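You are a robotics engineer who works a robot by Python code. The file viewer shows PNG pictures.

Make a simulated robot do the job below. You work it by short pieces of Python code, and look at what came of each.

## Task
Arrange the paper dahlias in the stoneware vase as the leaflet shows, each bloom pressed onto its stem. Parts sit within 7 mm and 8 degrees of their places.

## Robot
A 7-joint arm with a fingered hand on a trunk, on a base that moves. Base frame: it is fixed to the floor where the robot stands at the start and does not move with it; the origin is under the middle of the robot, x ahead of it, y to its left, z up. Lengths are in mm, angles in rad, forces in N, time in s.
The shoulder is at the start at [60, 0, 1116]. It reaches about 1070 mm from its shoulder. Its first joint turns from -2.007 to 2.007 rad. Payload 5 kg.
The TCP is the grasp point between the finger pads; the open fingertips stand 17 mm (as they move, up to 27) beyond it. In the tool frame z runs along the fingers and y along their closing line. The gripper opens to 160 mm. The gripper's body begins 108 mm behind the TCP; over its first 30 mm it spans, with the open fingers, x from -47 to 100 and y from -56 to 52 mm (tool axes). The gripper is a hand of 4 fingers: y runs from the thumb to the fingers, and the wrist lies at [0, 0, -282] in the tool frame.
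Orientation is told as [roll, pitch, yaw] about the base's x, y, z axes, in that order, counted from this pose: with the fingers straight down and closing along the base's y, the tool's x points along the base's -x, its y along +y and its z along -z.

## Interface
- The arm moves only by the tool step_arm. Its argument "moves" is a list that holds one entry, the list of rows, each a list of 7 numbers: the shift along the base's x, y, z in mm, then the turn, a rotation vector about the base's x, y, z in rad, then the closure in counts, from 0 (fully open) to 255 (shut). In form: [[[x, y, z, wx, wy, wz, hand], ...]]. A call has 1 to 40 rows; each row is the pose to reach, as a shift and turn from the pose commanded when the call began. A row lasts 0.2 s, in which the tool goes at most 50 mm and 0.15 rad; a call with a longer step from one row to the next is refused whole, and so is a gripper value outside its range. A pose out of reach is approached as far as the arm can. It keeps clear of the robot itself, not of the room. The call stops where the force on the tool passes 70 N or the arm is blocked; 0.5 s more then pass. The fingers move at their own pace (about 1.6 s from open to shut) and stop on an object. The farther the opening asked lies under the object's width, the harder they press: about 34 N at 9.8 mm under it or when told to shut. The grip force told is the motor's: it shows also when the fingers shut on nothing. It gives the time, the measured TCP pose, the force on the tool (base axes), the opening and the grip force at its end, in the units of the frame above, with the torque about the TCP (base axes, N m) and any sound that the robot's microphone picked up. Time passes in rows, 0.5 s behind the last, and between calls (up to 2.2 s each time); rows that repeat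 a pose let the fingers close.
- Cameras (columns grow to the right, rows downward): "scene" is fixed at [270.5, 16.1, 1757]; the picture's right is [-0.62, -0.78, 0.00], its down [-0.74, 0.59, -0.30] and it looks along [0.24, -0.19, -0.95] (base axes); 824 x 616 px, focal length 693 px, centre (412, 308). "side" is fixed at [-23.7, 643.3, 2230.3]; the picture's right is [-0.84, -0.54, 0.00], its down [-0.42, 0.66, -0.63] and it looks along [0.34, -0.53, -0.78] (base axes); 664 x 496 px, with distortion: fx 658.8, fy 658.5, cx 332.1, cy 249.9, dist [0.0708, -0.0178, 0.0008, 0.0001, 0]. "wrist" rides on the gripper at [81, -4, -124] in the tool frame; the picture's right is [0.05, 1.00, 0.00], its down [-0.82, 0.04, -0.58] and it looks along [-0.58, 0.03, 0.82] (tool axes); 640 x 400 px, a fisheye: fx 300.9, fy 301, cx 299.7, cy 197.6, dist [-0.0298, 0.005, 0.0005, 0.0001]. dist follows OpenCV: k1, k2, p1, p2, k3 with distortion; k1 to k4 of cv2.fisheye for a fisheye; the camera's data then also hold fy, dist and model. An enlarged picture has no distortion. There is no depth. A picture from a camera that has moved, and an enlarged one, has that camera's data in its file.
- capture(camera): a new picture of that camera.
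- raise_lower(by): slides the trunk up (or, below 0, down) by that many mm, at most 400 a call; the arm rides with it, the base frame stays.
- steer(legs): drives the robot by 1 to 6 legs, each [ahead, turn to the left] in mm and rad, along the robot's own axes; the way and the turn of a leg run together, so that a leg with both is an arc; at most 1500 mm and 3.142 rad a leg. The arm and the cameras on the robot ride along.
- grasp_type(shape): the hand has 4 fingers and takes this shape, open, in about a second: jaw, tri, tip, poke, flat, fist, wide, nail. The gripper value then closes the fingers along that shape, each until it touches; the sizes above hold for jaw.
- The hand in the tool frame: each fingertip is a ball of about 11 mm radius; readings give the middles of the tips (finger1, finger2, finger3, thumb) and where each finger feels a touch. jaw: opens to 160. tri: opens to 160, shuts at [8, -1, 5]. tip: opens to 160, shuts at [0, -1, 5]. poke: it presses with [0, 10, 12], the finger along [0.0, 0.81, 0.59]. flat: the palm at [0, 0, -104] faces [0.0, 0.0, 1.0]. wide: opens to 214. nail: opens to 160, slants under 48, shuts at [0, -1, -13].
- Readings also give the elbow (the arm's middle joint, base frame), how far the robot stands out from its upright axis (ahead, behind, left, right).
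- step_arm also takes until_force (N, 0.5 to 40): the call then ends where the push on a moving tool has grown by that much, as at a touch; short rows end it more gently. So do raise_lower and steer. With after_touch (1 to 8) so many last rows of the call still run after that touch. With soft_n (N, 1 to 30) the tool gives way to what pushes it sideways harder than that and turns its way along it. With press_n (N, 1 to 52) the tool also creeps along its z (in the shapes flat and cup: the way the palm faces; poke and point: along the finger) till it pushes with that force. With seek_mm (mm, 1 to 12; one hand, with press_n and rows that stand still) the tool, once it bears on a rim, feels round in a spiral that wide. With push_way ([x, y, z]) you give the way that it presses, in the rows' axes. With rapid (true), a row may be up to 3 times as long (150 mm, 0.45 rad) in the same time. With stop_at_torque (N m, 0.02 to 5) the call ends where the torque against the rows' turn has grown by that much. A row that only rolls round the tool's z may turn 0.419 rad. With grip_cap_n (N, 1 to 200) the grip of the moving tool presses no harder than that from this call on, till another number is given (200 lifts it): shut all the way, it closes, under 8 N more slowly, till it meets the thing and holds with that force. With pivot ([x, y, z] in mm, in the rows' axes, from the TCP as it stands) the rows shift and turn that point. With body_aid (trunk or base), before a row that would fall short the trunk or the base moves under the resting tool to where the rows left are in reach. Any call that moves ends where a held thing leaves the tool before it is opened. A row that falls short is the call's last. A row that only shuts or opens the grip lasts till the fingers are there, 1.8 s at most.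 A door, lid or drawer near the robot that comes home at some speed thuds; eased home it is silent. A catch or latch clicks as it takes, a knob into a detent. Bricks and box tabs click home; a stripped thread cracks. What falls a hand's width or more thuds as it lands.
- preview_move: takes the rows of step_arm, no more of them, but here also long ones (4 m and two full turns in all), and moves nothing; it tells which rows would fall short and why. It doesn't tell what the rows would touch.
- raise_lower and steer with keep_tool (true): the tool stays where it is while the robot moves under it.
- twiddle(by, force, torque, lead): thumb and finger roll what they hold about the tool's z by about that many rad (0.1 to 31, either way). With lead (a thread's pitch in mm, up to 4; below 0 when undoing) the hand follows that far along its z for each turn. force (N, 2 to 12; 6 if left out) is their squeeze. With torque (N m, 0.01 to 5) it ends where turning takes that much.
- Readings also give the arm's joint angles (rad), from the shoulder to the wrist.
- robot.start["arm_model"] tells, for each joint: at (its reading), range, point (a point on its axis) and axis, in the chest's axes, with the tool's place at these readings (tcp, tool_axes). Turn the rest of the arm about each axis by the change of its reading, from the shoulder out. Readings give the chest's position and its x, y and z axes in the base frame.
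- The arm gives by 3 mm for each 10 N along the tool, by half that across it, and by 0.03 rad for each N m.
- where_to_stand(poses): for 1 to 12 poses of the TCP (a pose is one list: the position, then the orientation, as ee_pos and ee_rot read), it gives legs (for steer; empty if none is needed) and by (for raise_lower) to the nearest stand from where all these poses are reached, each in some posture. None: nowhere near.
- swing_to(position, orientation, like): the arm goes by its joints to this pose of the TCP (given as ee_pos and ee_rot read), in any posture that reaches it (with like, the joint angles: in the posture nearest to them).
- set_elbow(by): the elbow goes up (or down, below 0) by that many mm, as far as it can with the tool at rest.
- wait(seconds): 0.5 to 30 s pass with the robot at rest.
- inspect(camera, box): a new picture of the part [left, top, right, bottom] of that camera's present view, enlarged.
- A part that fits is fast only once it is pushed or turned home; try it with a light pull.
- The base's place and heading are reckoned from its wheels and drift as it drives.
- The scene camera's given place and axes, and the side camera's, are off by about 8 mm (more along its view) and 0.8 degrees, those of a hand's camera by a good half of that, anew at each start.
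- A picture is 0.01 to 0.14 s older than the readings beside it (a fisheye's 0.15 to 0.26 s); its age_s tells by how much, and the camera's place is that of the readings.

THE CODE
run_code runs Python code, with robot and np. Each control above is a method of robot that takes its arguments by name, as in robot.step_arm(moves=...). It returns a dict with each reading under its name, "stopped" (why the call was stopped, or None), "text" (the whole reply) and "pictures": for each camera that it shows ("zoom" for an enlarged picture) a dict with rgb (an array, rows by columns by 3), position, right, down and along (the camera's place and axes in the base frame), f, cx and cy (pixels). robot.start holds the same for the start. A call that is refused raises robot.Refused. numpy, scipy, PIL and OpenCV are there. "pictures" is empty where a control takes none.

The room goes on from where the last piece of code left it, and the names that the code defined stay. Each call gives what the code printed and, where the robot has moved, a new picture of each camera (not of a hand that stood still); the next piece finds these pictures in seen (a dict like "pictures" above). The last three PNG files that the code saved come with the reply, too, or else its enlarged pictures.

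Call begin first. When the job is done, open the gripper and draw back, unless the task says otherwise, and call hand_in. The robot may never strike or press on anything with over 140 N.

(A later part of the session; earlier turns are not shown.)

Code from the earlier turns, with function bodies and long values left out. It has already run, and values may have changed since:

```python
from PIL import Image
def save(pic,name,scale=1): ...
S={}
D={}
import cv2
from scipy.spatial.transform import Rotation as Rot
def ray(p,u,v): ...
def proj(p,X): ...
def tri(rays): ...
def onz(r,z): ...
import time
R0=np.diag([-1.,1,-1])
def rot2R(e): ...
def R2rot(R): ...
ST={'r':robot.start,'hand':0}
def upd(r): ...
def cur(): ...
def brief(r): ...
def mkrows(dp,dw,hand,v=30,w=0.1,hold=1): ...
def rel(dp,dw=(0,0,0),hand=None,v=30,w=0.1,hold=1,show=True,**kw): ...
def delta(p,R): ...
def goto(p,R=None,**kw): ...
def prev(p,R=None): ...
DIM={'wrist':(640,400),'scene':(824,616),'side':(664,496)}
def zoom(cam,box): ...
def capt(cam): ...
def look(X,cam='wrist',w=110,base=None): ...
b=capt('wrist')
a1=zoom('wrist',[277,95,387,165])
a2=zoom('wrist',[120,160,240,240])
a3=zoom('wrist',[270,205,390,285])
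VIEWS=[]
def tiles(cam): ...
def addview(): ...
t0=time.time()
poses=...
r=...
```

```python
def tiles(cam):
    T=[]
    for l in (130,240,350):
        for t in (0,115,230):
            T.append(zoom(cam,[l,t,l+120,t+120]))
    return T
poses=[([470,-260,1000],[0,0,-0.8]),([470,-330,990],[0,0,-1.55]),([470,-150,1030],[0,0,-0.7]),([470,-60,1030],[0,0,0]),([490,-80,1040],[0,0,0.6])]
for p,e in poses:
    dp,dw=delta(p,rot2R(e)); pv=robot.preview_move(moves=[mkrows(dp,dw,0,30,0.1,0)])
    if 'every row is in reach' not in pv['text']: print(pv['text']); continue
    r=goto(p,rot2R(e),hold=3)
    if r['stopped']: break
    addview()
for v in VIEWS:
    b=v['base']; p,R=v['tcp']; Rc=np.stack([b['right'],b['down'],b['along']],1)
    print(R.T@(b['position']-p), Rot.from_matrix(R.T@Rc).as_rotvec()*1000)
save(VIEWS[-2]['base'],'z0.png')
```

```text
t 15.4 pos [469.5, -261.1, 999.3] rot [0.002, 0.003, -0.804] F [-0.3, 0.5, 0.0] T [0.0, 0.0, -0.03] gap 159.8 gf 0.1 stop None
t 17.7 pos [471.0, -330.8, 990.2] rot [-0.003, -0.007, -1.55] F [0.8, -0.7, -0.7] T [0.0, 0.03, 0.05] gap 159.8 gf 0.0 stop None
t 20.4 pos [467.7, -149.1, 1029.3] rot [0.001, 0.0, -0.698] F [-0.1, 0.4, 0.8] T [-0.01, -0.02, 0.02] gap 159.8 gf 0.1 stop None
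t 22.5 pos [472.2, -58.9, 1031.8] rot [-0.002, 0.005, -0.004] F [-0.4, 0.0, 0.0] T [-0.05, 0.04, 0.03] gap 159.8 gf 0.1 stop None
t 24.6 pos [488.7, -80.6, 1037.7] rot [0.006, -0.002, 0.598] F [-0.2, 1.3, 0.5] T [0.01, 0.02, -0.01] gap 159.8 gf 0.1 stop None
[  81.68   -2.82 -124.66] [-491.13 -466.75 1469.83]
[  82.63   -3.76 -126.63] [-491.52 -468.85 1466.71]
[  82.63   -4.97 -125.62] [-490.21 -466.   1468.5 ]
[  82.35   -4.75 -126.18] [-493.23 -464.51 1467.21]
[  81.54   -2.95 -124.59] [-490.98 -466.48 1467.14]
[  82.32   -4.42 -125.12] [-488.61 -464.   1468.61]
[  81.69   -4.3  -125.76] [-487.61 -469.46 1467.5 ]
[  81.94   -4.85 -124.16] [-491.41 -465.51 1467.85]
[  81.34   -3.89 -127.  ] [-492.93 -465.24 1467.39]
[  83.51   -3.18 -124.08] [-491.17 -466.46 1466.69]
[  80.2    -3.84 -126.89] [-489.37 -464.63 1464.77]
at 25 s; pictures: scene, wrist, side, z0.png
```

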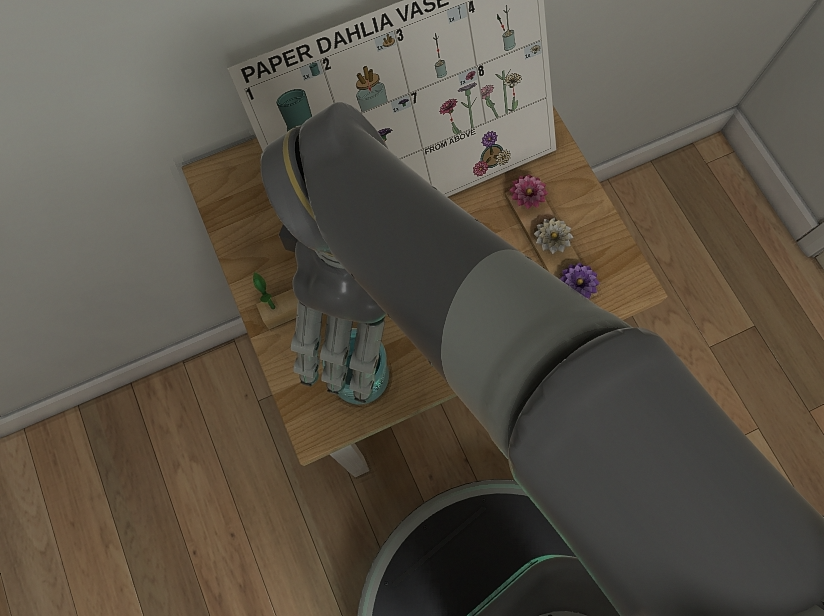

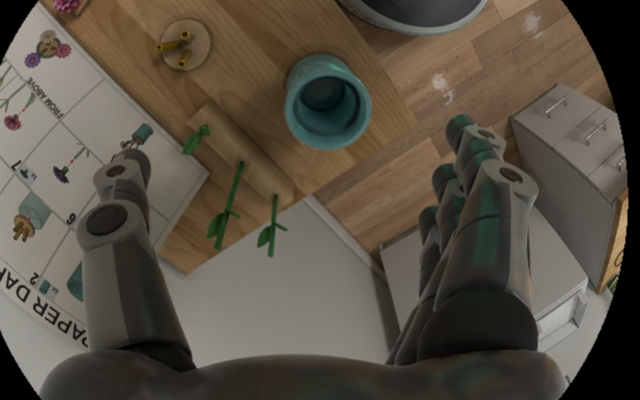

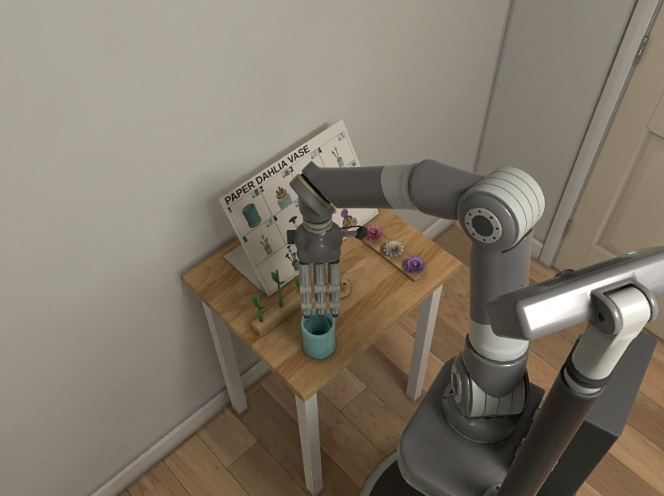

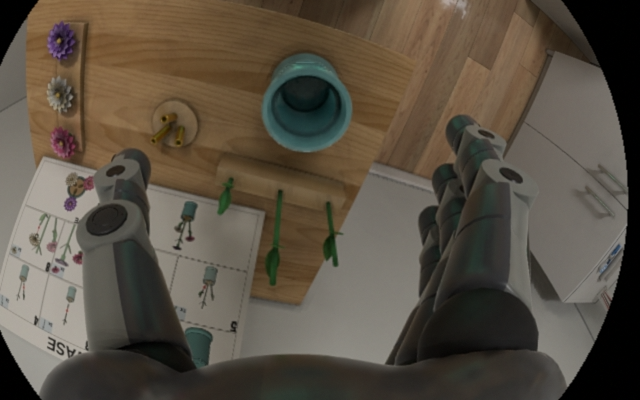

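```python
# hand mask in fisheye picture
hm=np.ones((400,640),np.uint8)
cv2.fillPoly(hm,[np.array([[120,143],[155,148],[156,235],[198,355],[385,355],[415,205],[430,160],[445,110],[505,125],[543,185],[543,350],[575,400],[35,400],[80,345],[74,215],[92,165]])],0)
cv2.fillPoly(hm,[np.array([[156,0],[156,235],[198,355],[385,355],[415,205],[430,160],[443,110],[443,0]])],1)
A_=np.array([664.,-105,793]);B_=np.array([566.,-516,794]);C_=np.array([806.,-138,1061])
e1=(B_-A_)/np.linalg.norm(B_-A_); e2=(A_-C_); e2-=e1*(e1@e2); e2/=np.linalg.norm(e2)
PL={'leaf':(C_-15*e1-15*e2,e1,e2,450,335),'table':(np.array([690.,60,790]),e1*[1,1,0],np.cross(e1*[1,1,0],[0,0,1]),620,270)}
print(PL['table'])
RES=0.3
def rectify(tl,base,pl,mask=None):
    o,a,b,W,H=pl; nx,ny=int(W/RES),int(H/RES)
    gx,gy=np.meshgrid(np.arange(nx)*RES,np.arange(ny)*RES)
    X=o+gx.reshape(-1,1)*a+gy.reshape(-1,1)*b
    out=np.zeros((ny,nx,3),np.uint8); best=np.zeros((ny,nx))
    front=((X-tl[0]['position'])@tl[0]['along']>1).reshape(ny,nx)
    for t in tl:
        uv=proj(t,X).astype(np.float32)-0.5; mu=uv[:,0].reshape(ny,nx); mv=uv[:,1].reshape(ny,nx)
        h,w=t['rgb'].shape[:2]
        ok=front&(mu>1)&(mu<w-2)&(mv>1)&(mv<h-2)&(t['f']>best)
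        if not ok.any(): continue
        im=cv2.remap(np.ascontiguousarray(t['rgb']).astype(np.uint8),mu,mv,cv2.INTER_LINEAR)
        out[ok]=im[ok]; best[ok]=t['f']
    m=best>0
    if mask is not None:
        uv=proj(base,X).astype(np.float32)
        m&=cv2.remap(mask,uv[:,0].reshape(ny,nx),uv[:,1].reshape(ny,nx),cv2.INTER_NEAREST)>0
    return out,m
t0=time.time()
for v in VIEWS:
    v['rect']={k:rectify(v['tiles'],v['base'],pl,hm) for k,pl in PL.items()}
print(time.time()-t0)
for k,n in (('leaf','z0.png'),('table','z1.png')):
    ims=[cv2.resize(v['rect'][k][0]*v['rect'][k][1][...,None],None,fx=.22,fy=.22,interpolation=cv2.INTER_AREA) for v in VIEWS]; ims.append(ims[0]*0)
    Image.fromarray(np.vstack([np.hstack(ims[i:i+3]) for i in range(0,12,3)])).save(n)
```

```text
(array([690.,  60., 790.]), array([-0.23, -0.97,  0.  ]), array([-0.97,  0.23,  0.  ]), 620, 270)
86.07445454597473
at 25 s; pictures: z0.png, z1.png
```

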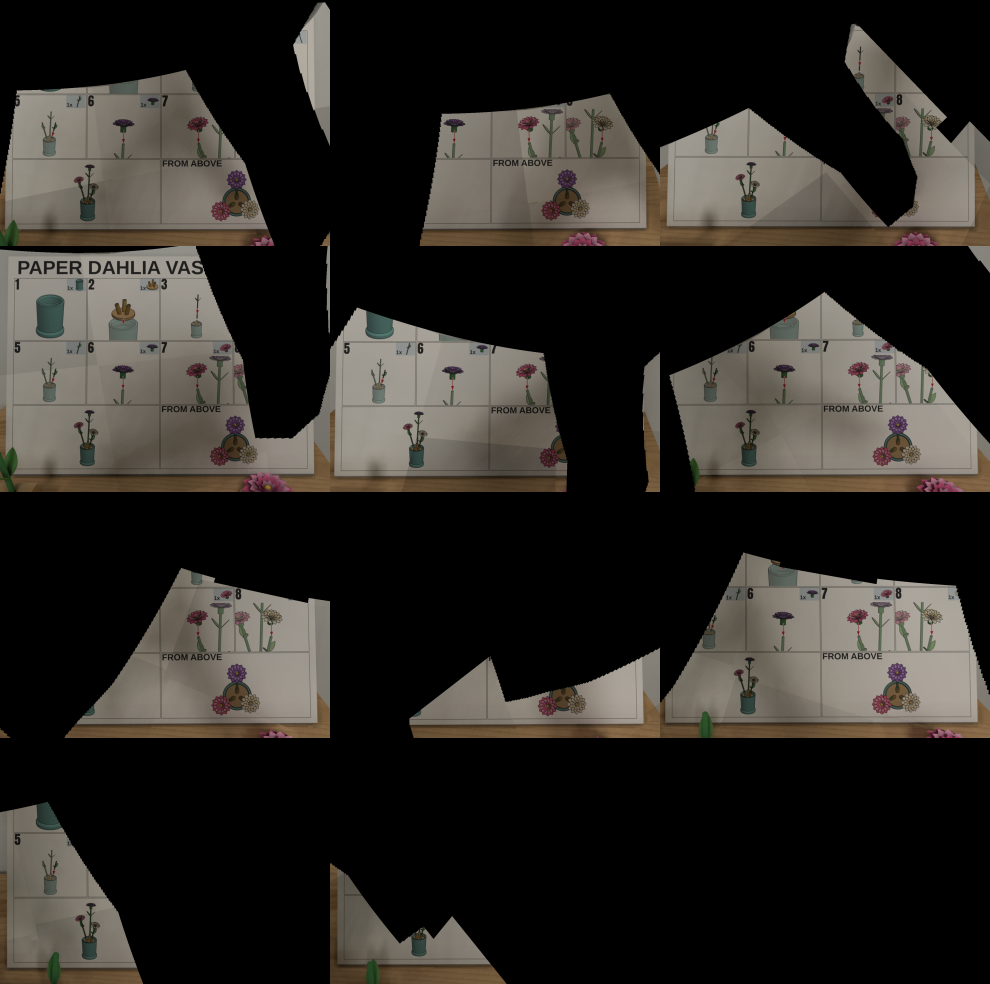

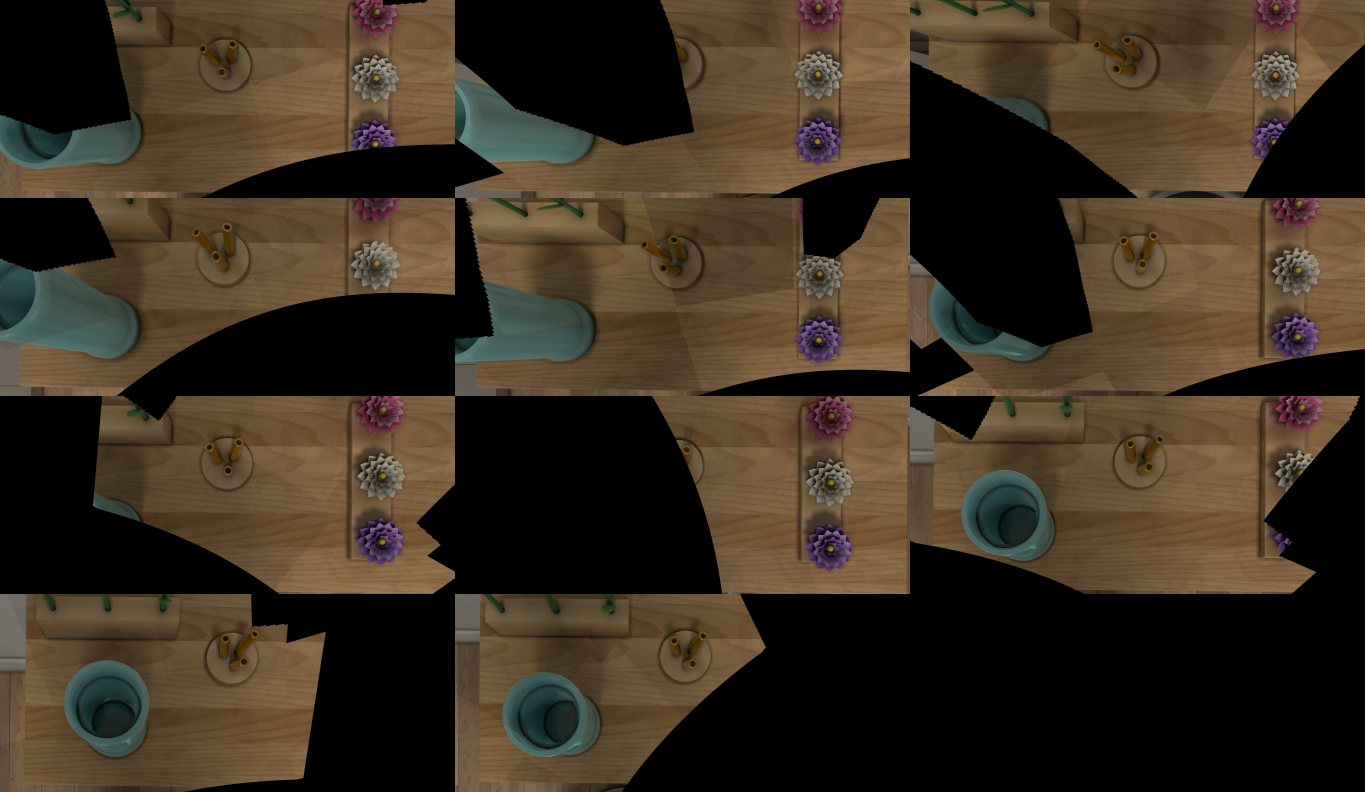

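```python
r=goto([400,-200,1060],rot2R([0,0,0]))
r=goto([300,-450,1060],rot2R([0,0,0]),hold=3)
FIX={}
bs=capt('scene'); T=[]
for l,t in [(225,0),(380,0),(240,115),(400,110),(240,230),(390,215),(510,180),(290,340),(430,310)]:
    T.append(zoom('scene',[l,t,l+170,t+128]))
FIX['scene']={'base':bs,'tiles':T}
bs=capt('side'); T=[]
for l,t in [(215,150),(290,115),(230,220),(320,185),(235,295),(320,255),(365,215),(280,320)]:
    T.append(zoom('side',[l,t,l+112,t+84]))
FIX['side']={'base':bs,'tiles':T}
for v in FIX.values(): v['rect']={k:rectify(v['tiles'],v['base'],pl,None) for k,pl in PL.items()}
Image.fromarray(FIX['scene']['rect']['leaf'][0]).save('z0.png')
Image.fromarray(cv2.resize(np.vstack([FIX[c]['rect']['table'][0] for c in FIX]),None,fx=.6,fy=.6,interpolation=cv2.INTER_AREA)).save('z1.png')
```

```text
t 26.5 pos [401.3, -200.3, 1062.2] rot [-0.005, 0.0, 0.006] F [-0.3, 0.0, -0.4] T [0.0, 0.02, 0.03] gap 159.8 gf 0.1 stop None
t 29.0 pos [301.3, -449.2, 1059.9] rot [0.002, 0.0, -0.001] F [-0.6, -0.5, 0.2] T [0.04, -0.01, -0.04] gap 159.8 gf 0.0 stop None
at 29 s; pictures: scene, wrist, side, z0.png, z1.png
```

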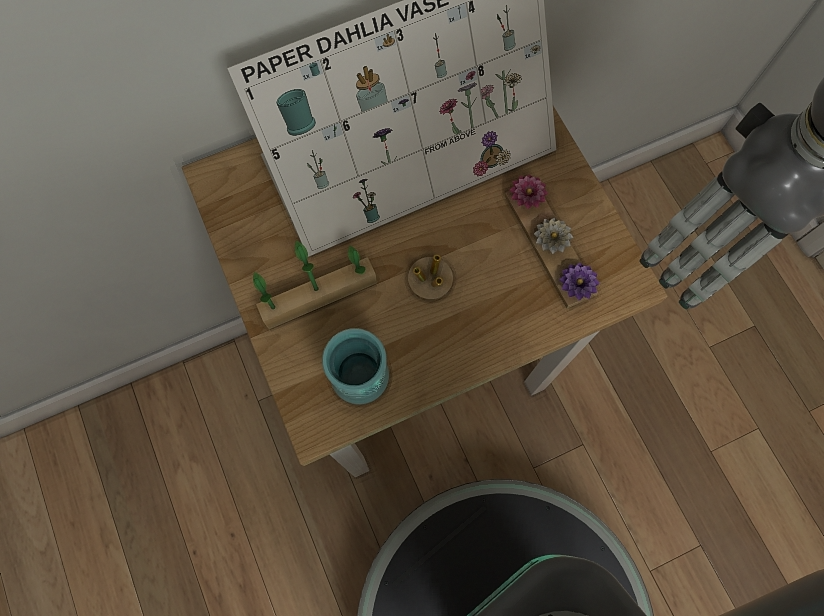

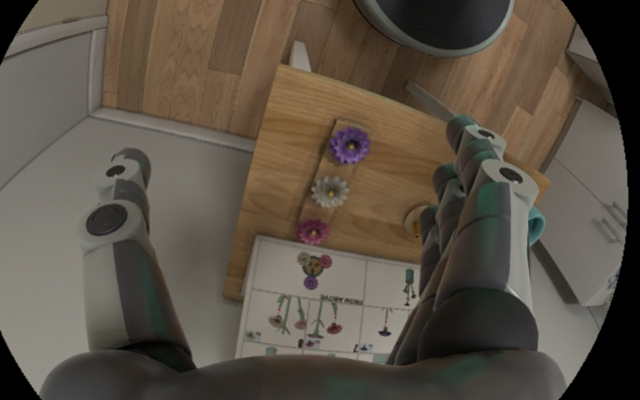

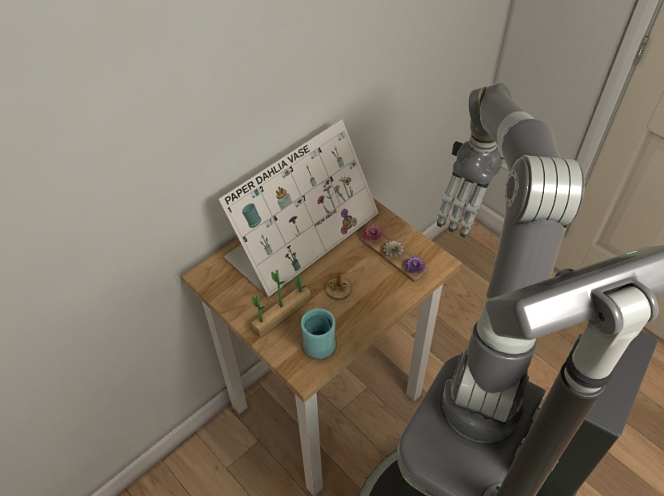

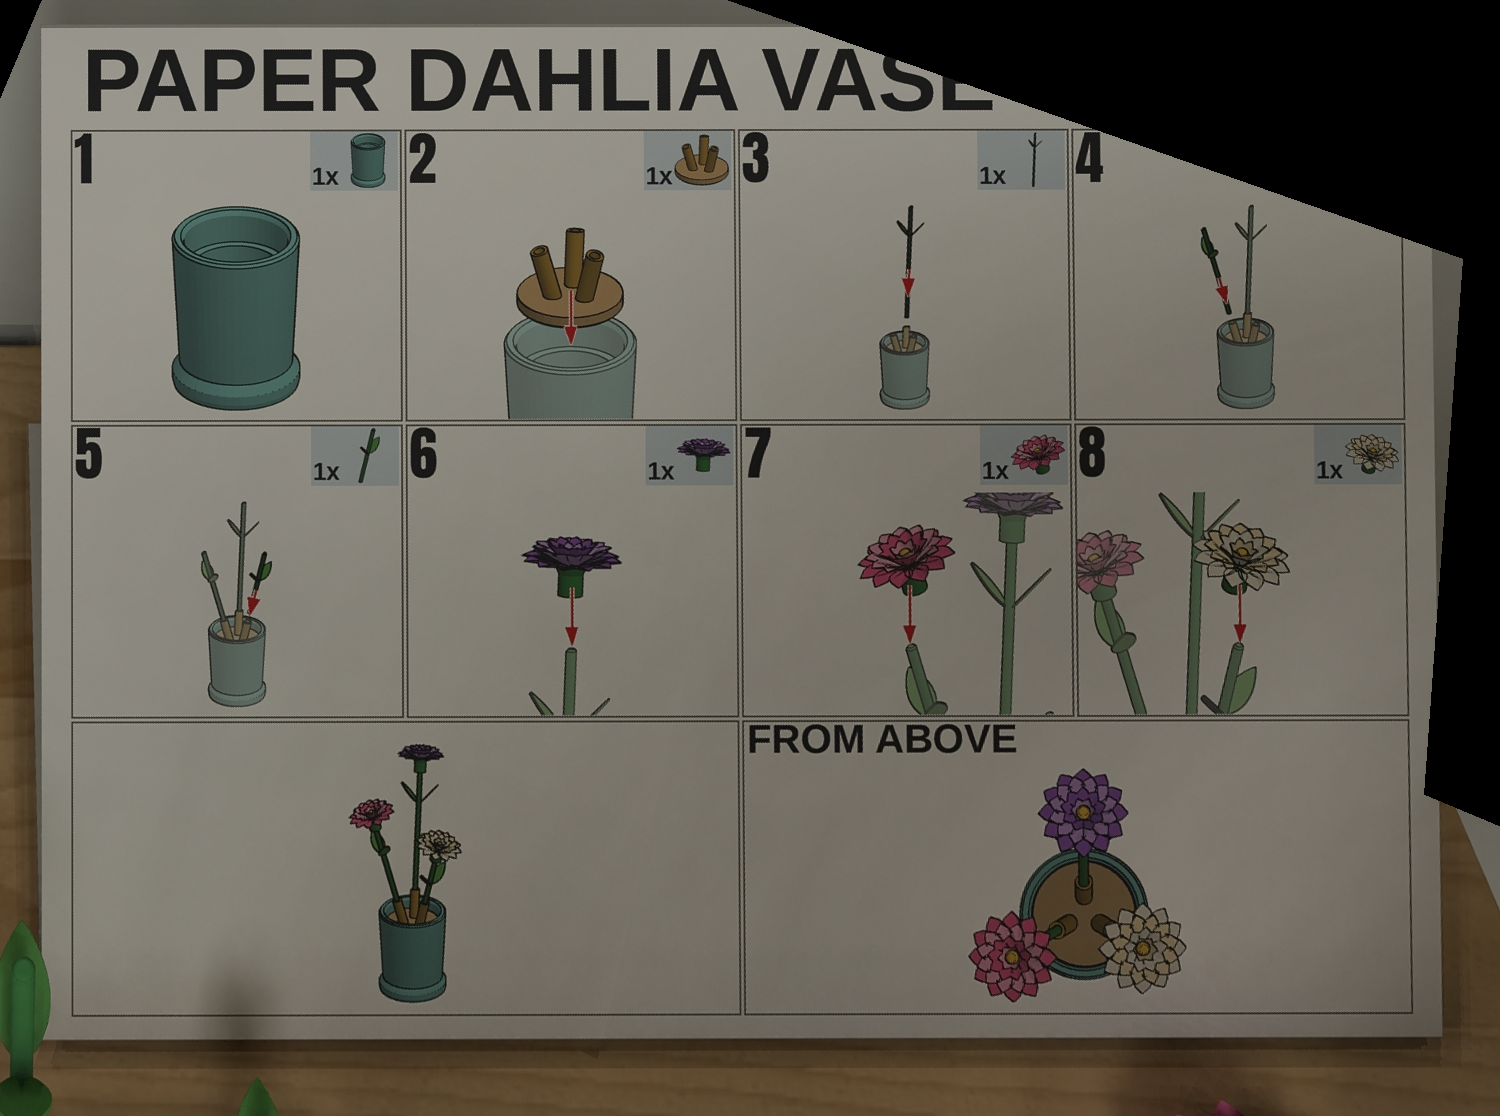

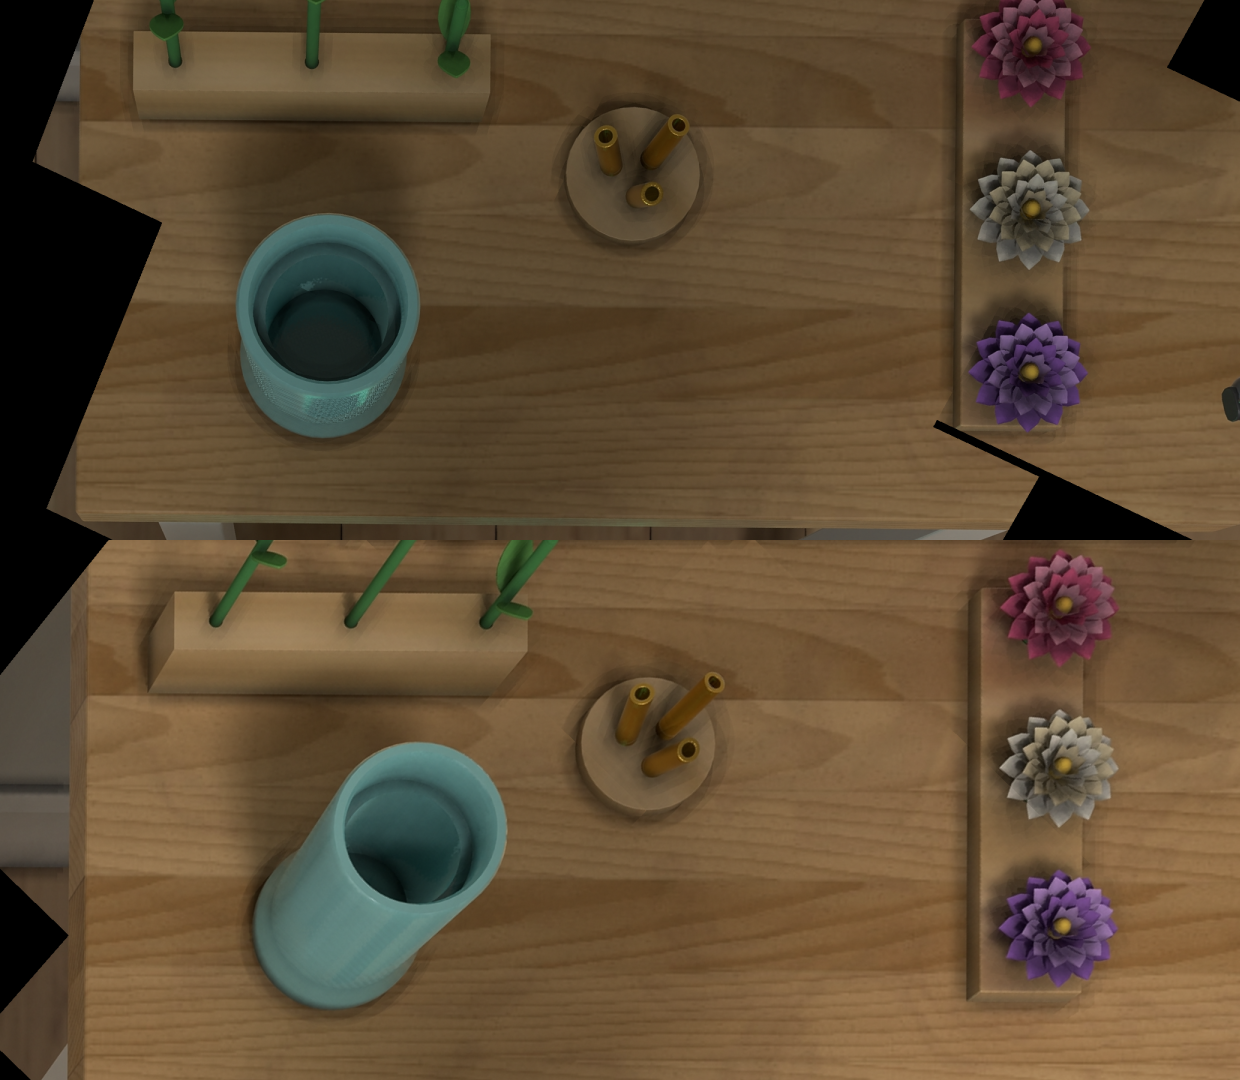

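```python
def hp(im,m):
    g=np.log(im.astype(np.float32).mean(2)+10)
    d=cv2.GaussianBlur(g,(0,0),1.2)-cv2.GaussianBlur(g,(0,0),6)
    return d*cv2.erode(m.astype(np.uint8),np.ones((15,15),np.uint8))
def ncc(ref,im,m,x,y,h,s):
    H,W=ref.shape
    x0,y0,x1,y1=max(0,x-h-s),max(0,y-h-s),min(W,x+h+s+1),min(H,y+h+s+1)
    if not m[y,x]: return None
    r=cv2.matchTemplate(im[y0:y1,x0:x1],ref[y-h:y+h+1,x-h:x+h+1],cv2.TM_CCOEFF_NORMED)
    _,mx,_,(a,b)=cv2.minMaxLoc(r)
    if a in(0,r.shape[1]-1) or b in(0,r.shape[0]-1): return None
    P=r[b-1:b+2,a-1:a+2]; g=np.array([P[1,2]-P[1,0],P[2,1]-P[0,1]])/2
    Hs=np.array([[P[1,2]+P[1,0]-2*P[1,1],(P[2,2]+P[0,0]-P[0,2]-P[2,0])/4],[0,P[2,1]+P[0,1]-2*P[1,1]]]);Hs[1,0]=Hs[0,1]
    if np.linalg.det(Hs)<=0: return None
    d=-np.linalg.solve(Hs,g)
    if np.abs(d).max()>1.2: return None
    X,Y=x0+a+h+d[0],y0+b+h+d[1]
    if not m[int(Y)-h:int(Y)+h,int(X)-h:int(X)+h].all(): return None
    return X,Y,mx
REF={};KP={}
for k in PL:
    im,m=FIX['scene']['rect'][k]; m=m.copy()
    if k=='table':
        for x0,y0,x1,y1 in [(0,0,500,130),(230,205,425,445),(555,95,710,255),(945,0,1095,440),(0,0,90,540),(0,505,1240,540),(1210,380,1240,430)]:
            m[int(y0/.6):int(y1/.6),int(x0/.6):int(x1/.6)]=False
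    else: m[1030:]=False; m[:,:55]=False; m[:,1425:]=False; m[:35]=False
    REF[k]=hp(im,m)
    h=25 if k=='leaf' else 45
    mm=cv2.erode(m.astype(np.uint8),np.ones((2*h+3,2*h+3),np.uint8),borderValue=0)
    KP[k]=cv2.goodFeaturesToTrack(REF[k],110,0.01,40 if k=='leaf' else 70,mask=mm,blockSize=21)[:,0].astype(int)
ALL=VIEWS+[FIX['scene'],FIX['side']]
OBS=[]
for vi,v in enumerate(ALL):
    for k,pl in PL.items():
        im,m=v['rect'][k]; g=hp(im,m); h=25 if k=='leaf' else 45
        src=[];dst=[]
        for x,y in KP[k]:
            q=ncc(REF[k],g,m,x,y,h,70)
            if q and q[2]>0.45: src.append((x,y));dst.append(q[:2])
        if len(src)<7: print(vi,k,'few',len(src)); continue
        Hm,inl=cv2.findHomography(np.float32(src),np.float32(dst),cv2.RANSAC,2.5)
        if inl.sum()<7: print(vi,k,'few inl');continue
        gw=cv2.warpPerspective(g,Hm,g.shape[::-1],flags=cv2.INTER_LINEAR|cv2.WARP_INVERSE_MAP)
        mw=cv2.warpPerspective(m.astype(np.uint8),Hm,g.shape[::-1],flags=cv2.INTER_NEAREST|cv2.WARP_INVERSE_MAP)>0
        n=0;ee=[]
        for j,(x,y) in enumerate(KP[k]):
            q=ncc(REF[k],gw,mw,x,y,h,5)
            if q and q[2]>0.55:
                w=Hm@[q[0],q[1],1]; w=w[:2]/w[2]; X=pl[0]+RES*(w[0]*pl[1]+w[1]*pl[2])
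                b=v['base']; d=X-b['position']; Rc=np.stack([b['right'],b['down'],b['along']],1); d=np.linalg.solve(Rc,d); d/=np.linalg.norm(d)
                OBS.append((vi,(k,j),d)); n+=1; ee.append(np.hypot(q[0]-x,q[1]-y))
        print(vi,k,len(src),inl.sum(),n,np.median(ee).round(2))
```

```text
0 leaf 45 45 45 0.09
0 table 80 80 79 0.1
1 leaf 39 39 39 0.04
1 table 70 69 69 0.09
2 leaf 23 23 23 0.07
2 table 70 70 69 0.12
3 leaf 92 92 92 0.1
3 table 48 46 45 0.11
4 leaf 39 39 39 0.08
4 table 93 92 92 0.11
5 leaf 53 53 53 0.08
5 table 77 73 74 0.13
6 leaf 37 37 37 0.07
6 table 70 67 67 0.18
7 leaf 7 7 7 0.04
7 table 56 55 55 0.16
8 leaf 59 59 59 0.09
8 table 77 74 75 0.19
9 leaf 14 14 14 0.17
9 table 62 58 58 0.19
10 leaf few 2
10 table 35 35 35 0.15
11 leaf 110 110 110 0.01
11 table 105 105 105 0.01
12 leaf 110 110 110 0.09
12 table 99 96 97 0.07
at 29 s; pictures: none, as the robot has not moved
```

```python
from scipy.optimize import least_squares
from scipy.sparse import lil_matrix
from collections import Counter
cnt=Counter(o[1] for o in OBS); ids=[k for k,c in cnt.items() if c>=3]; idx={k:i for i,k in enumerate(ids)}
ob=[o for o in OBS if o[1] in idx]
oV=np.array([o[0] for o in ob]);oP=np.array([idx[o[1]] for o in ob]);oD=np.array([o[2] for o in ob])
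def orth(M):
    U,_,Vt=np.linalg.svd(M);return U@Vt
def camR(b): return orth(np.stack([b['right'],b['down'],b['along']],1))
C0=np.array([v['base']['position'] for v in ALL]);RC0=np.array([camR(v['base']) for v in ALL]);NV=len(ALL)
X0=np.array([PL[k][0]+RES*(KP[k][j][0]*PL[k][1]+KP[k][j][1]*PL[k][2]) for k,j in ids])
def unpack(x):
    c=x[:NV*6].reshape(NV,6); return C0+c[:,:3],RC0@Rot.from_rotvec(c[:,3:]/1000).as_matrix(),X0+x[NV*6:].reshape(-1,3)
def res(x):
    C,Rc,X=unpack(x); d=np.einsum('nij,nj->ni',Rc[oV],oD); q=X[oP]-C[oV]
    e=np.cross(d,q)/0.06
    return np.r_[e.ravel(),x[:NV*6]/30]
def gn(res,x,it=8,sp=None):
    from scipy.optimize._numdiff import approx_derivative
    import scipy.sparse as sps
    for i in range(it):
        r=res(x); J=approx_derivative(res,x,method='2-point',abs_step=1e-4,sparsity=sp)
        w=1/np.sqrt(1+(r/2)**2) if i>2 else np.ones_like(r)
        J=sps.diags(w)@J; Hs=(J.T@J).toarray(); x=x-np.linalg.solve(Hs,J.T@(w*r))
    return x
sp=lil_matrix((len(ob)*3+NV*6,NV*6+len(ids)*3),dtype=int)
for i in range(len(ob)):
    sp[3*i:3*i+3,oV[i]*6:oV[i]*6+6]=1; sp[3*i:3*i+3,NV*6+oP[i]*3:NV*6+oP[i]*3+3]=1
for i in range(NV*6): sp[len(ob)*3+i,i]=1
x=gn(res,np.zeros(sp.shape[1]),8,sp.tocsr())
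Cf,Rf,Xf=unpack(x); print('rms mm',np.sqrt(np.mean(res(x)[:len(ob)*3]**2))*0.06)
nw=len(VIEWS)
def he(src):
    if src=='cam': Pg=C0[:nw];Rg=RC0[:nw];h0=np.zeros(6)
    else:
        Pg=np.array([v['tcp'][0] for v in VIEWS]);Rg=np.array([v['tcp'][1] for v in VIEWS]);h0=np.array([82,-4,-125,-491,-466,1467.])
    def f(y):
        s=1+y[6]/1000;Rw=Rot.from_rotvec(y[3:6]/1000).as_matrix();cen=np.array([500,-200,900.])
        Cw=(Cf[:nw]-cen)@Rw.T*s+cen+y[:3]; Rr=Rw@Rf[:nw]
        Cp=Pg+Rg@y[7:10]; Rp=Rg@Rot.from_rotvec(y[10:13]/1000).as_matrix()
        return np.c_[Cw-Cp,Rot.from_matrix(Rr@Rp.transpose(0,2,1)).as_rotvec()*1000*0.4].ravel()
    o=least_squares(f,np.r_[np.zeros(7),h0]); e=o.fun.reshape(-1,6); e[:,3:]/=0.4
    print(src,o.x,'\n',e,'\nrms',e.std(0)); print('sd',np.sqrt(np.diag(np.linalg.inv(o.jac.T@o.jac)))*o.fun.std()); return o.x
yc=he('cam');yt=he('tcp')
```

```text
rms mm 0.04638727316281918
cam [  948.7    126.89 -1808.06     3.08     0.51     1.03  8201.93     2.98     4.63    -2.23     1.41     3.61     1.29] 
 [[ 1.23 -0.55  0.43 -0.84  3.02  1.05]
 [ 0.35  0.53 -0.86  2.07  0.48 -0.36]
 [-0.41  0.42 -0.05 -1.63  0.48  1.84]
 [-0.58 -0.47  0.07 -1.05 -1.32 -1.54]
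 [-0.67 -0.12  0.46  0.28 -0.13 -0.23]
 [-0.25 -0.65  0.07 -0.22 -2.99  0.33]
 [ 0.37  0.73 -0.34  0.71 -1.5  -1.23]
 [-0.16 -0.34  0.5   1.58  1.02 -2.29]
 [-0.54  0.6  -1.2  -1.98 -0.78  0.4 ]
 [ 0.47 -0.11  0.84 -0.66 -0.32  1.44]
 [ 0.19 -0.04  0.07  1.61  1.85  1.11]] 
rms [0.55 0.47 0.58 1.31 1.59 1.25]
sd [ 4.28  3.59  6.26  1.26  1.35  2.37 29.47  0.57  1.03  1.39  1.36  1.81  2.1 ]
tcp [  946.14   127.73 -1802.93     3.87     0.37     1.16  8172.74    79.2     -1.17  -128.41  -493.15  -461.53  1467.94] 
 [[ 1.58  0.59 -0.46 -0.11  2.53 -1.25]
 [-0.11  1.14  0.22  1.   -1.93 -0.34]
 [-0.26 -0.78  0.06 -1.68  0.37  0.92]
 [-1.61 -1.2   0.33  1.   -1.92  0.13]
 [-0.07  0.83 -0.04  0.29 -0.65 -0.11]
 [-0.47 -0.91 -0.3   0.04 -0.76 -1.3 ]
 [ 0.7   0.35 -0.09 -1.75  1.51 -2.44]
 [-0.47 -0.26 -0.84  2.46  0.63 -2.36]
 [ 0.3  -0.07  0.29 -0.69 -2.29  0.96]
 [-1.02  0.02 -0.57 -0.64 -0.96  2.16]
 [ 1.43  0.3   1.39  0.26  2.18  4.02]] 
rms [0.92 0.71 0.57 1.17 1.61 1.84]
sd [ 4.97  4.16  7.28  1.47  1.58  2.76 34.26  0.69  0.66  1.89  1.77  1.92  2.76]
at 29 s; pictures: none, as the robot has not moved
```

```python
D0=np.linalg.norm(X0[oP]-C0[oV],axis=1)
Pt=np.array([v['tcp'][0] for v in VIEWS]);Rt=np.array([v['tcp'][1] for v in VIEWS])
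def res(x):
    C,Rc,X=unpack(x[:-12]); d=np.einsum('nij,nj->ni',Rc[oV],oD); q=X[oP]-C[oV]
    e=np.cross(d,q/np.linalg.norm(q,axis=1)[:,None])*D0[:,None]/0.06
    h=x[-12:-6]; g=x[-6:]
    a=(C[:nw]-C0[:nw]-RC0[:nw]@h[:3])/0.6
    b=Rot.from_matrix(Rc[:nw]@(RC0[:nw]@Rot.from_rotvec(h[3:]/1000).as_matrix()).transpose(0,2,1)).as_rotvec()*1000/1.5
    a2=(C[:nw]-Pt-Rt@g[:3])/0.8
    b2=Rot.from_matrix(Rc[:nw]@(Rt@Rot.from_rotvec(g[3:]/1000).as_matrix()).transpose(0,2,1)).as_rotvec()*1000/1.7
    return np.r_[e.ravel(),a.ravel(),b.ravel(),a2.ravel(),b2.ravel(),x[nw*6:NV*6]/12,h/6]
x=np.r_[np.zeros(NV*6+len(ids)*3+6),82,-4,-125,-491,-466,1467.]
nr=len(res(x)); sp=lil_matrix((nr,len(x)),dtype=int)
for i in range(len(ob)):
    sp[3*i:3*i+3,oV[i]*6:oV[i]*6+6]=1; sp[3*i:3*i+3,NV*6+oP[i]*3:NV*6+oP[i]*3+3]=1
sp[len(ob)*3:,:NV*6]=1; sp[len(ob)*3:,-12:]=1
x=gn(res,x,8,sp.tocsr())
Cf,Rf,Xf=unpack(x[:-12]); rr=res(x); print('rms',np.sqrt(np.mean(rr[:len(ob)*3]**2))*0.06)
q=rr[len(ob)*3:len(ob)*3+nw*12].reshape(4,nw,3); print(q.std(1)*np.array([.6,1.5,.8,1.7])[:,None])
print('h',x[-12:-6],'g',x[-6:]); print(x[nw*6:NV*6].reshape(2,6))
HE=x[-12:-6].copy(); GE=x[-6:].copy()
for k in PL:
    Xk=Xf[[i for i,a in enumerate(ids) if a[0]==k]]; c=Xk.mean(0); n=np.linalg.svd(Xk-c)[2][2]; print(k,c,n*1000,((Xk-c)@n).std())
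```

```text
rms 0.029717931208615003
[[0.56 0.47 0.57]
 [1.27 1.49 1.26]
 [0.91 0.75 0.56]
 [1.04 1.57 1.83]]
h [ 2.89  4.29 -1.6   1.38  3.88  1.49] g [  79.56   -0.83 -129.2  -492.9  -461.87 1468.21]
[[  0.9    7.07   4.69  -0.5   -0.41  -0.22]
 [  1.36  -3.4   -3.28   2.97 -10.99   6.55]]
leaf [ 703.38 -306.03  948.92] [-843.14  198.58  499.67] 0.02452093606270305
table [ 466.46 -245.61  800.92] [  -0.46    0.56 1000.  ] 0.05220370268932979
at 29 s; pictures: none, as the robot has not moved
```

```python
def setpose(p,C,Rc):
    q=dict(p); q['position']=np.array(C); q['right'],q['down'],q['along']=Rc[:,0].copy(),Rc[:,1].copy(),Rc[:,2].copy(); q['fixed']=True; return q
POSE={'scene':(Cf[nw],Rf[nw]),'side':(Cf[nw+1],Rf[nw+1])}
def wristpose(p):
    Rc=camR(p); C1=p['position']+Rc@HE[:3]; R1=Rc@Rot.from_rotvec(HE[3:]/1000).as_matrix()
    pt,Rt_=p['tcp']; C2=pt+Rt_@GE[:3]; R2=Rt_@Rot.from_rotvec(GE[3:]/1000).as_matrix()
    return 0.62*C1+0.38*C2,orth(0.55*R1+0.45*R2)
def fix(p,cam=None):
    if p.get('fixed'): return p
    cam=cam or p['cam']
    return setpose(p,*(wristpose(p) if cam=='wrist' else POSE[cam]))
for i,v in enumerate(ALL): v['ft']=[setpose(t,Cf[i],Rf[i]) for t in v['tiles']]; v['fb']=setpose(v['base'],Cf[i],Rf[i])
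Sx={k:fix(v,'scene') for k,v in S.items()};Dx={k:fix(v,'side') for k,v in D.items()}
pts={'tubeL':((Sx[1],471,187),(Dx[1],303,66)),'tubeM':((Sx[1],303,293),(Dx[1],266,107)),'tubeS':((Sx[1],487,377),(Dx[1],330,114)),
'stemM_top':((Sx[0],90,303),(Dx[0],158,222)),'stemL_top':((Sx[0],328,126),(Dx[0],281,64)),'stemS_top':((Sx[0],631,150),(Dx[0],421,95)),
'stemM_b':((Sx[0],182,453),(Dx[0],186,381)),'stemL_b':((Sx[0],419,351),(Dx[0],309,287)),
'pink':((Sx[2],271,118),(Dx[2],177,123)),'white':((Sx[2],385,318),(Dx[2],323,235)),
'block_c':((Sx[0],160,571),(Dx[0],179,483)),'leafA':((Sx[0],311,86),(Dx[0],248,72)),'leafB':((Sx[0],383,256),(Dx[0],327,133))}
PT={}
for k,v in pts.items(): PT[k],e=tri([ray(*a) for a in v]); print(k,PT[k],e)
def lookf(X,cam,w=None):
    w=w or {'wrist':110,'scene':137,'side':111}[cam]
    base=fix(BASE[cam]) if cam!='wrist' else fix(capt('wrist'))
    u,v=proj(base,X)[0]; W,H=DIM[cam]; h=w*H/W if cam!='wrist' else w
    l=np.clip(u-w/2,0,W-w); t=np.clip(v-h/2,0,H-h)
    return fix(zoom(cam,[l,t,l+w,t+h]))
BASE={c:FIX[c]['base'] for c in FIX}
def best_tile(v,X,mar=60):
    b=None
    for t in v['ft']:
        u=proj(t,X)[0]; h,w=t['rgb'].shape[:2]; m=min(u[0],u[1],w-u[0],h-u[1])
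        if (X-t['position'])@t['along']>0 and (b is None or m>b[0]): b=(m,t)
    return b[1] if b and b[0]>mar else None
def crop(p,X,half_mm,size=400,draw=None,gain=1.5):
    # re-rendered crop centred on X, up = base z where possible
    X=np.array(X,float); a=X-p['position']; dist=np.linalg.norm(a); a/=dist
    up=np.array([0,0,1.]) if abs(a[2])<0.985 else np.array([1.,0,0])
    r=np.cross(a,up); r/=np.linalg.norm(r); d=np.cross(a,r); f=size/2/half_mm*dist
    q={'position':p['position'],'right':r,'down':d,'along':a,'f':f,'cx':size/2,'cy':size/2,'fixed':True}
    gx,gy=np.meshgrid(np.arange(size)+.5-size/2,np.arange(size)+.5-size/2)
    W=p['position']+a*f+gx.reshape(-1,1)*r+gy.reshape(-1,1)*d
    uv=(proj(p,W)-.5).astype(np.float32)
    im=cv2.remap(np.ascontiguousarray(p['rgb']).astype(np.uint8),uv[:,0].reshape(size,size),uv[:,1].reshape(size,size),cv2.INTER_CUBIC)
    q['rgb']=np.clip(im*gain,0,255).astype(np.uint8); return q
def drawn(q,curves,col=(255,0,0)):
    im=np.ascontiguousarray(q['rgb']).astype(np.uint8).copy()
    for c in curves:
        uv=proj(q,c)-.5
        if len(uv)==1: cv2.drawMarker(im,tuple(int(round(z)) for z in uv[0]),col,cv2.MARKER_CROSS,9,1)
        else: cv2.polylines(im,[np.round(uv*16).astype(np.int32)],False,col,1,cv2.LINE_AA,4)
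    return im
def sheet(ims,name,n=3):
    ims=list(ims)
    while len(ims)%n: ims.append(ims[0]*0)
    Image.fromarray(np.vstack([np.hstack(ims[i:i+n]) for i in range(0,len(ims),n)])).save(name)
def basis(n):
    n=np.array(n,float);n/=np.linalg.norm(n); a=np.cross([0,1.,0],n) if abs(n[1])<.9 else np.cross([1.,0,0],n);a/=np.linalg.norm(a);return a,np.cross(n,a),n
def circ(c,n,r,N=48):
    a,b,n=basis(n);t=np.linspace(0,2*np.pi,N+1)[:,None];return np.array(c)+r*(np.cos(t)*a+np.sin(t)*b)
cI=(PT['tubeL']+PT['tubeM']+PT['tubeS'])/3-[0,0,15]
IV=[t for t in (best_tile(v,cI,50) for v in ALL) if t is not None]
sheet([drawn(crop(t,cI,45),[PT[k][None] for k in('tubeL','tubeM','tubeS')]) for t in IV],'z0.png',4)
```

```text
tubeL [ 537.86 -234.31  842.31] [0.2, 0.2]
tubeM [ 539.89 -198.98  843.66] [0.2, 0.2]
tubeS [ 508.5  -214.5   842.11] [0.3, 0.3]
stemM_top [623.54  -9.03 950.45] [0.1, 0.1]
stemL_top [607.22 -71.55 991.32] [0.0, 0.0]
stemS_top [ 591.53 -134.86  911.18] [0.1, 0.1]
stemM_b [623.14  -8.61 840.62] [0.0, 0.0]
stemL_b [607.94 -71.98 840.21] [0.0, 0.0]
pink [ 536.8  -409.46  837.35] [0.0, 0.0]
white [ 461.69 -391.76  835.71] [0.0, 0.0]
block_c [615.43  13.23 800.04] [0.1, 0.1]
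leafA [629.89 -77.69 963.37] [0.1, 0.1]
leafB [582.93 -65.27 971.98] [0.1, 0.1]
at 29 s; pictures: z0.png
```

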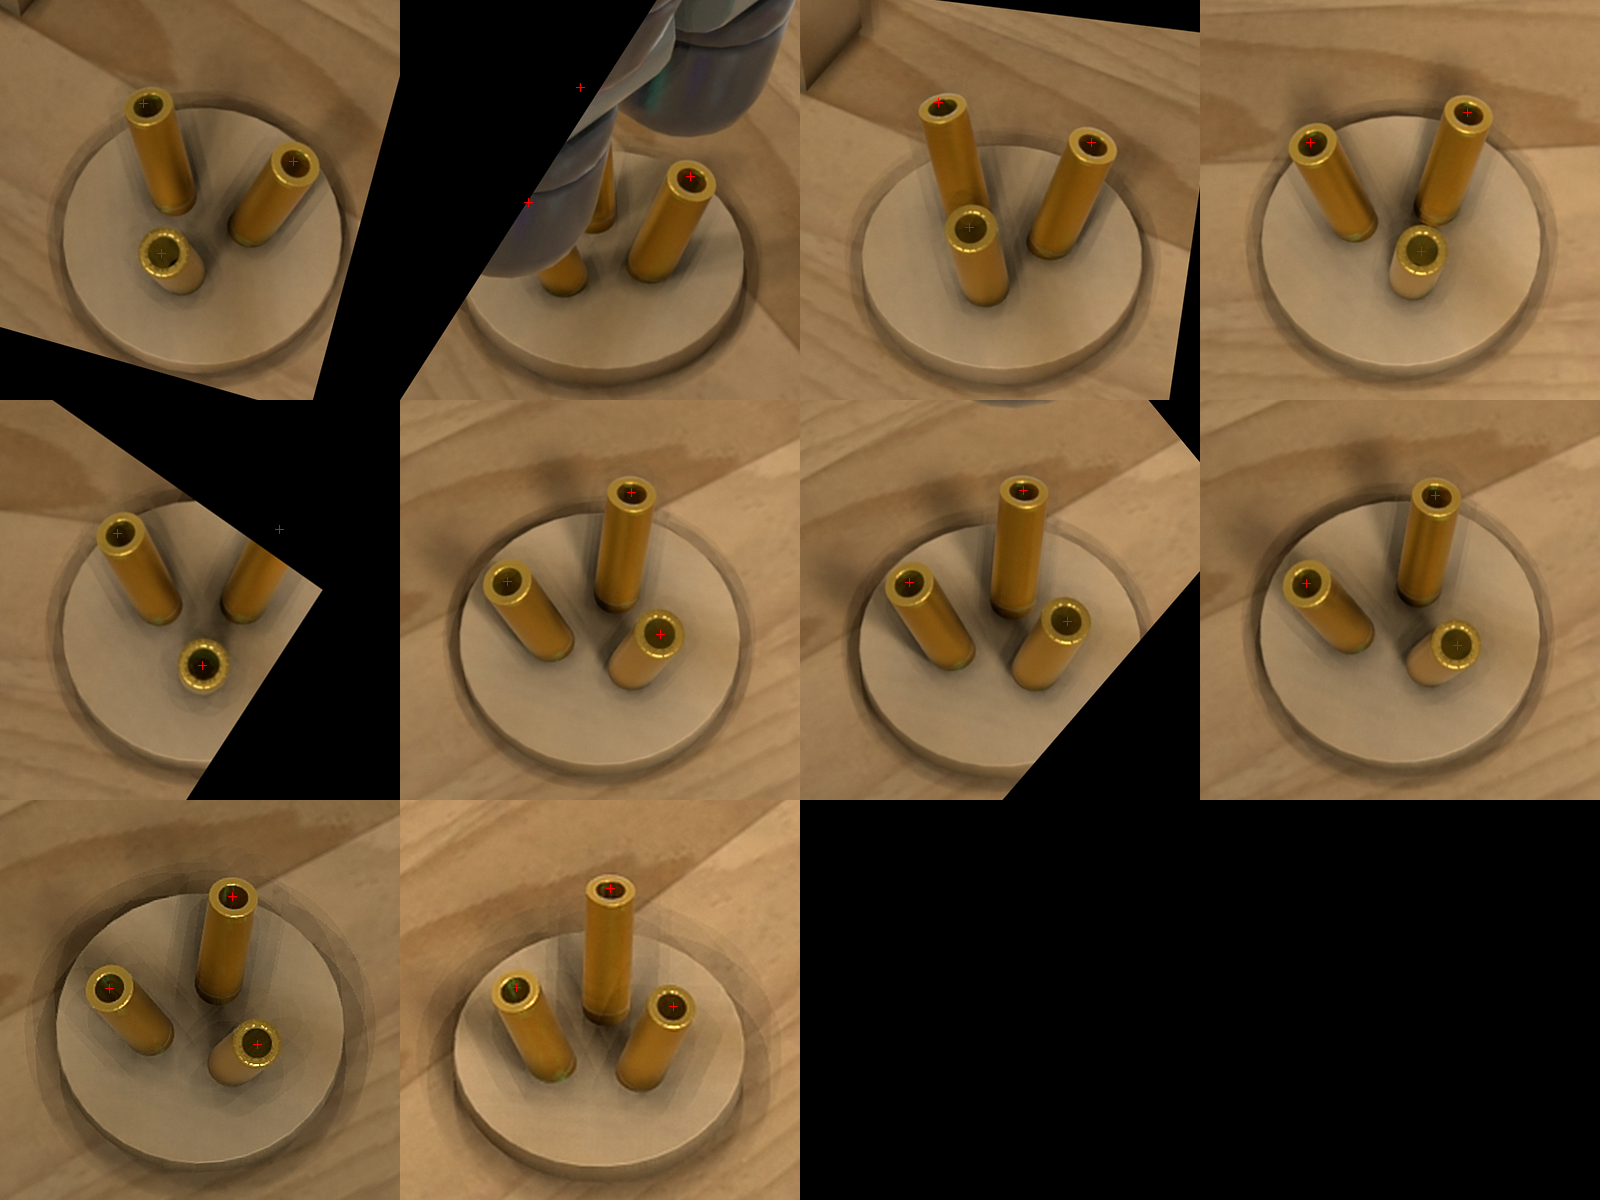

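```python
from scipy.ndimage import map_coordinates,gaussian_filter
def unit(v): v=np.array(v,float); return v/np.linalg.norm(v)
def axv(a,b): return unit([a,b,1.])
def e_circle(c,n,r,N=36,t0=0,t1=2*np.pi):
    a,b,n=basis(n);t=np.linspace(t0,t1,N,endpoint=False)[:,None]
    return np.array(c)+r*(np.cos(t)*a+np.sin(t)*b),-np.sin(t)*a+np.cos(t)*b
def e_cyl(p,c,n,r,s0,s1,N=12):
    c=np.array(c,float);n=unit(n); v=p['position']-c; v=v-n*(v@n); D=np.linalg.norm(v); v/=D; w=np.cross(n,v)
    s=np.linspace(s0,s1,N)[:,None]; k=r/D; P=[c+s*n+r*(k*v+sg*np.sqrt(1-k*k)*w) for sg in(1,-1)]
    return np.vstack(P),np.tile(n,(2*N,1))
def cat(*e): return np.vstack([a[0] for a in e]),np.vstack([a[1] for a in e])
def feat_rgb(rgb): return np.log(rgb.astype(np.float32)+12)
def edgefit(model,x0,pics,search=(1.5,1.0,0.6,0.4),feat=feat_rgb,prior=None,thr=0.0,verbose=True):
    x=np.array(x0,float); F=[gaussian_filter(np.atleast_3d(feat(p['rgb'])),(0.8,0.8,0)) for p in pics]
    for s in search:
        T=[]
        for p,f in zip(pics,F):
            P,Tn=model(x,p); uv=proj(p,P); t=proj(p,P+0.05*Tn)-uv; t/=np.linalg.norm(t,axis=1)[:,None]+1e-12; nn=np.c_[-t[:,1],t[:,0]]
            sc=p['f']/np.linalg.norm(P.mean(0)-p['position']); n=max(3,int(s*sc*2)); o=np.arange(-n-1,n+2)*0.5
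            Q=uv[:,None]+o[None,:,None]*nn[:,None]-0.5
            prof=np.stack([np.mean([map_coordinates(f[...,c],[Q[...,1]+k*t[:,1,None],Q[...,0]+k*t[:,0,None]],order=1,mode='nearest') for k in(-1,0,1)],0) for c in range(f.shape[2])],-1)
            g=np.linalg.norm(prof[:,2:]-prof[:,:-2],axis=2); j=g.argmax(1); h,w=f.shape[:2]
            ok=(j>0)&(j<g.shape[1]-1)&(uv[:,0]>3)&(uv[:,1]>3)&(uv[:,0]<w-3)&(uv[:,1]<h-3)&(g.max(1)>thr)
            j=np.clip(j,1,g.shape[1]-2); I=np.arange(len(j)); a,b,c=g[I,j-1],g[I,j],g[I,j+1]
            d=o[j+1]+0.5*np.clip(0.5*(a-c)/(a-2*b+c-1e-9),-1,1)
            T.append((uv+d[:,None]*nn,nn,ok,sc))
        def r(x):
            out=[(((proj(p,model(x,p)[0])-q)*nn).sum(1)/sc)[ok] for p,(q,nn,ok,sc) in zip(pics,T)]
            if prior: out.append(prior(x))
            return np.concatenate(out)
        o_=least_squares(r,x,loss='cauchy',f_scale=max(0.08,s/5),x_scale='jac'); x=o_.x
    if verbose: print('n',len(o_.fun),'of',sum(len(t[2]) for t in T),'med',np.median(np.abs(o_.fun)).round(3))
    return x
def dots(p,P,col=(255,0,0),im=None):
    im=np.ascontiguousarray(p['rgb']).astype(np.uint8).copy() if im is None else im
    for u in proj(p,P)-.5:
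        if np.isfinite(u).all() and abs(u).max()<5000: cv2.circle(im,(int(round(u[0]*16)),int(round(u[1]*16))),14,col,-1,cv2.LINE_AA,4)
    return im
IV2=[t for i,t in enumerate(IV) if i not in(1,)]+[Sx[1],Dx[1]]
cen=cI.copy()
def m_tube(x,p):
    n=axv(x[3],x[4]); return cat(e_circle(x[:3],n,x[6],24),e_cyl(p,x[:3],n,x[5],-28,-1,14))
TUBE={}
for k in('tubeL','tubeM','tubeS'):
    d=unit((PT[k]-cen)*[1,1,0])*0.3
    x_=edgefit(m_tube,[*(PT[k]-[0,0,.7]),d[0],d[1],5.3,3.4],IV2,search=(2.5,1.5,1,.6,.4)); TUBE[k]=x_
    print(k,x_,'tilt',np.degrees(np.arctan(np.hypot(x_[3],x_[4]))),'az',np.degrees(np.arctan2(x_[4],x_[3])))
disc=edgefit(lambda x,p:e_circle(x[:3],[0,0,1],x[3],60),[cen[0],cen[1],806,33],IV2,search=(3,2,1,.6,.4)); print('disc',disc)
ims=[]
for t in IV2:
    q=crop(t,cI,45); ims.append(dots(q,np.vstack([m_tube(TUBE[k],q)[0] for k in TUBE]+[e_circle(disc[:3],[0,0,1],disc[3],60)[0]])))
sheet(ims,'z0.png',4)
```

```text
n 492 of 572 med 0.079
tubeL [ 537.94 -234.65  841.33    0.1    -0.24    5.35    3.22] tilt 14.624146233616406 az -66.3401762925536
n 528 of 572 med 0.079
tubeM [ 540.73 -199.61  841.27    0.13    0.22    5.38    3.24] tilt 14.541055836743896 az 59.37070702356539
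n 516 of 572 med 0.059
tubeS [ 508.96 -214.72  841.37   -0.27    0.02    5.46    3.34] tilt 15.101724718414722 az 175.7834416113778
n 586 of 660 med 0.063
disc [ 529.19 -216.32  808.58   32.93]
at 29 s; pictures: z0.png
```

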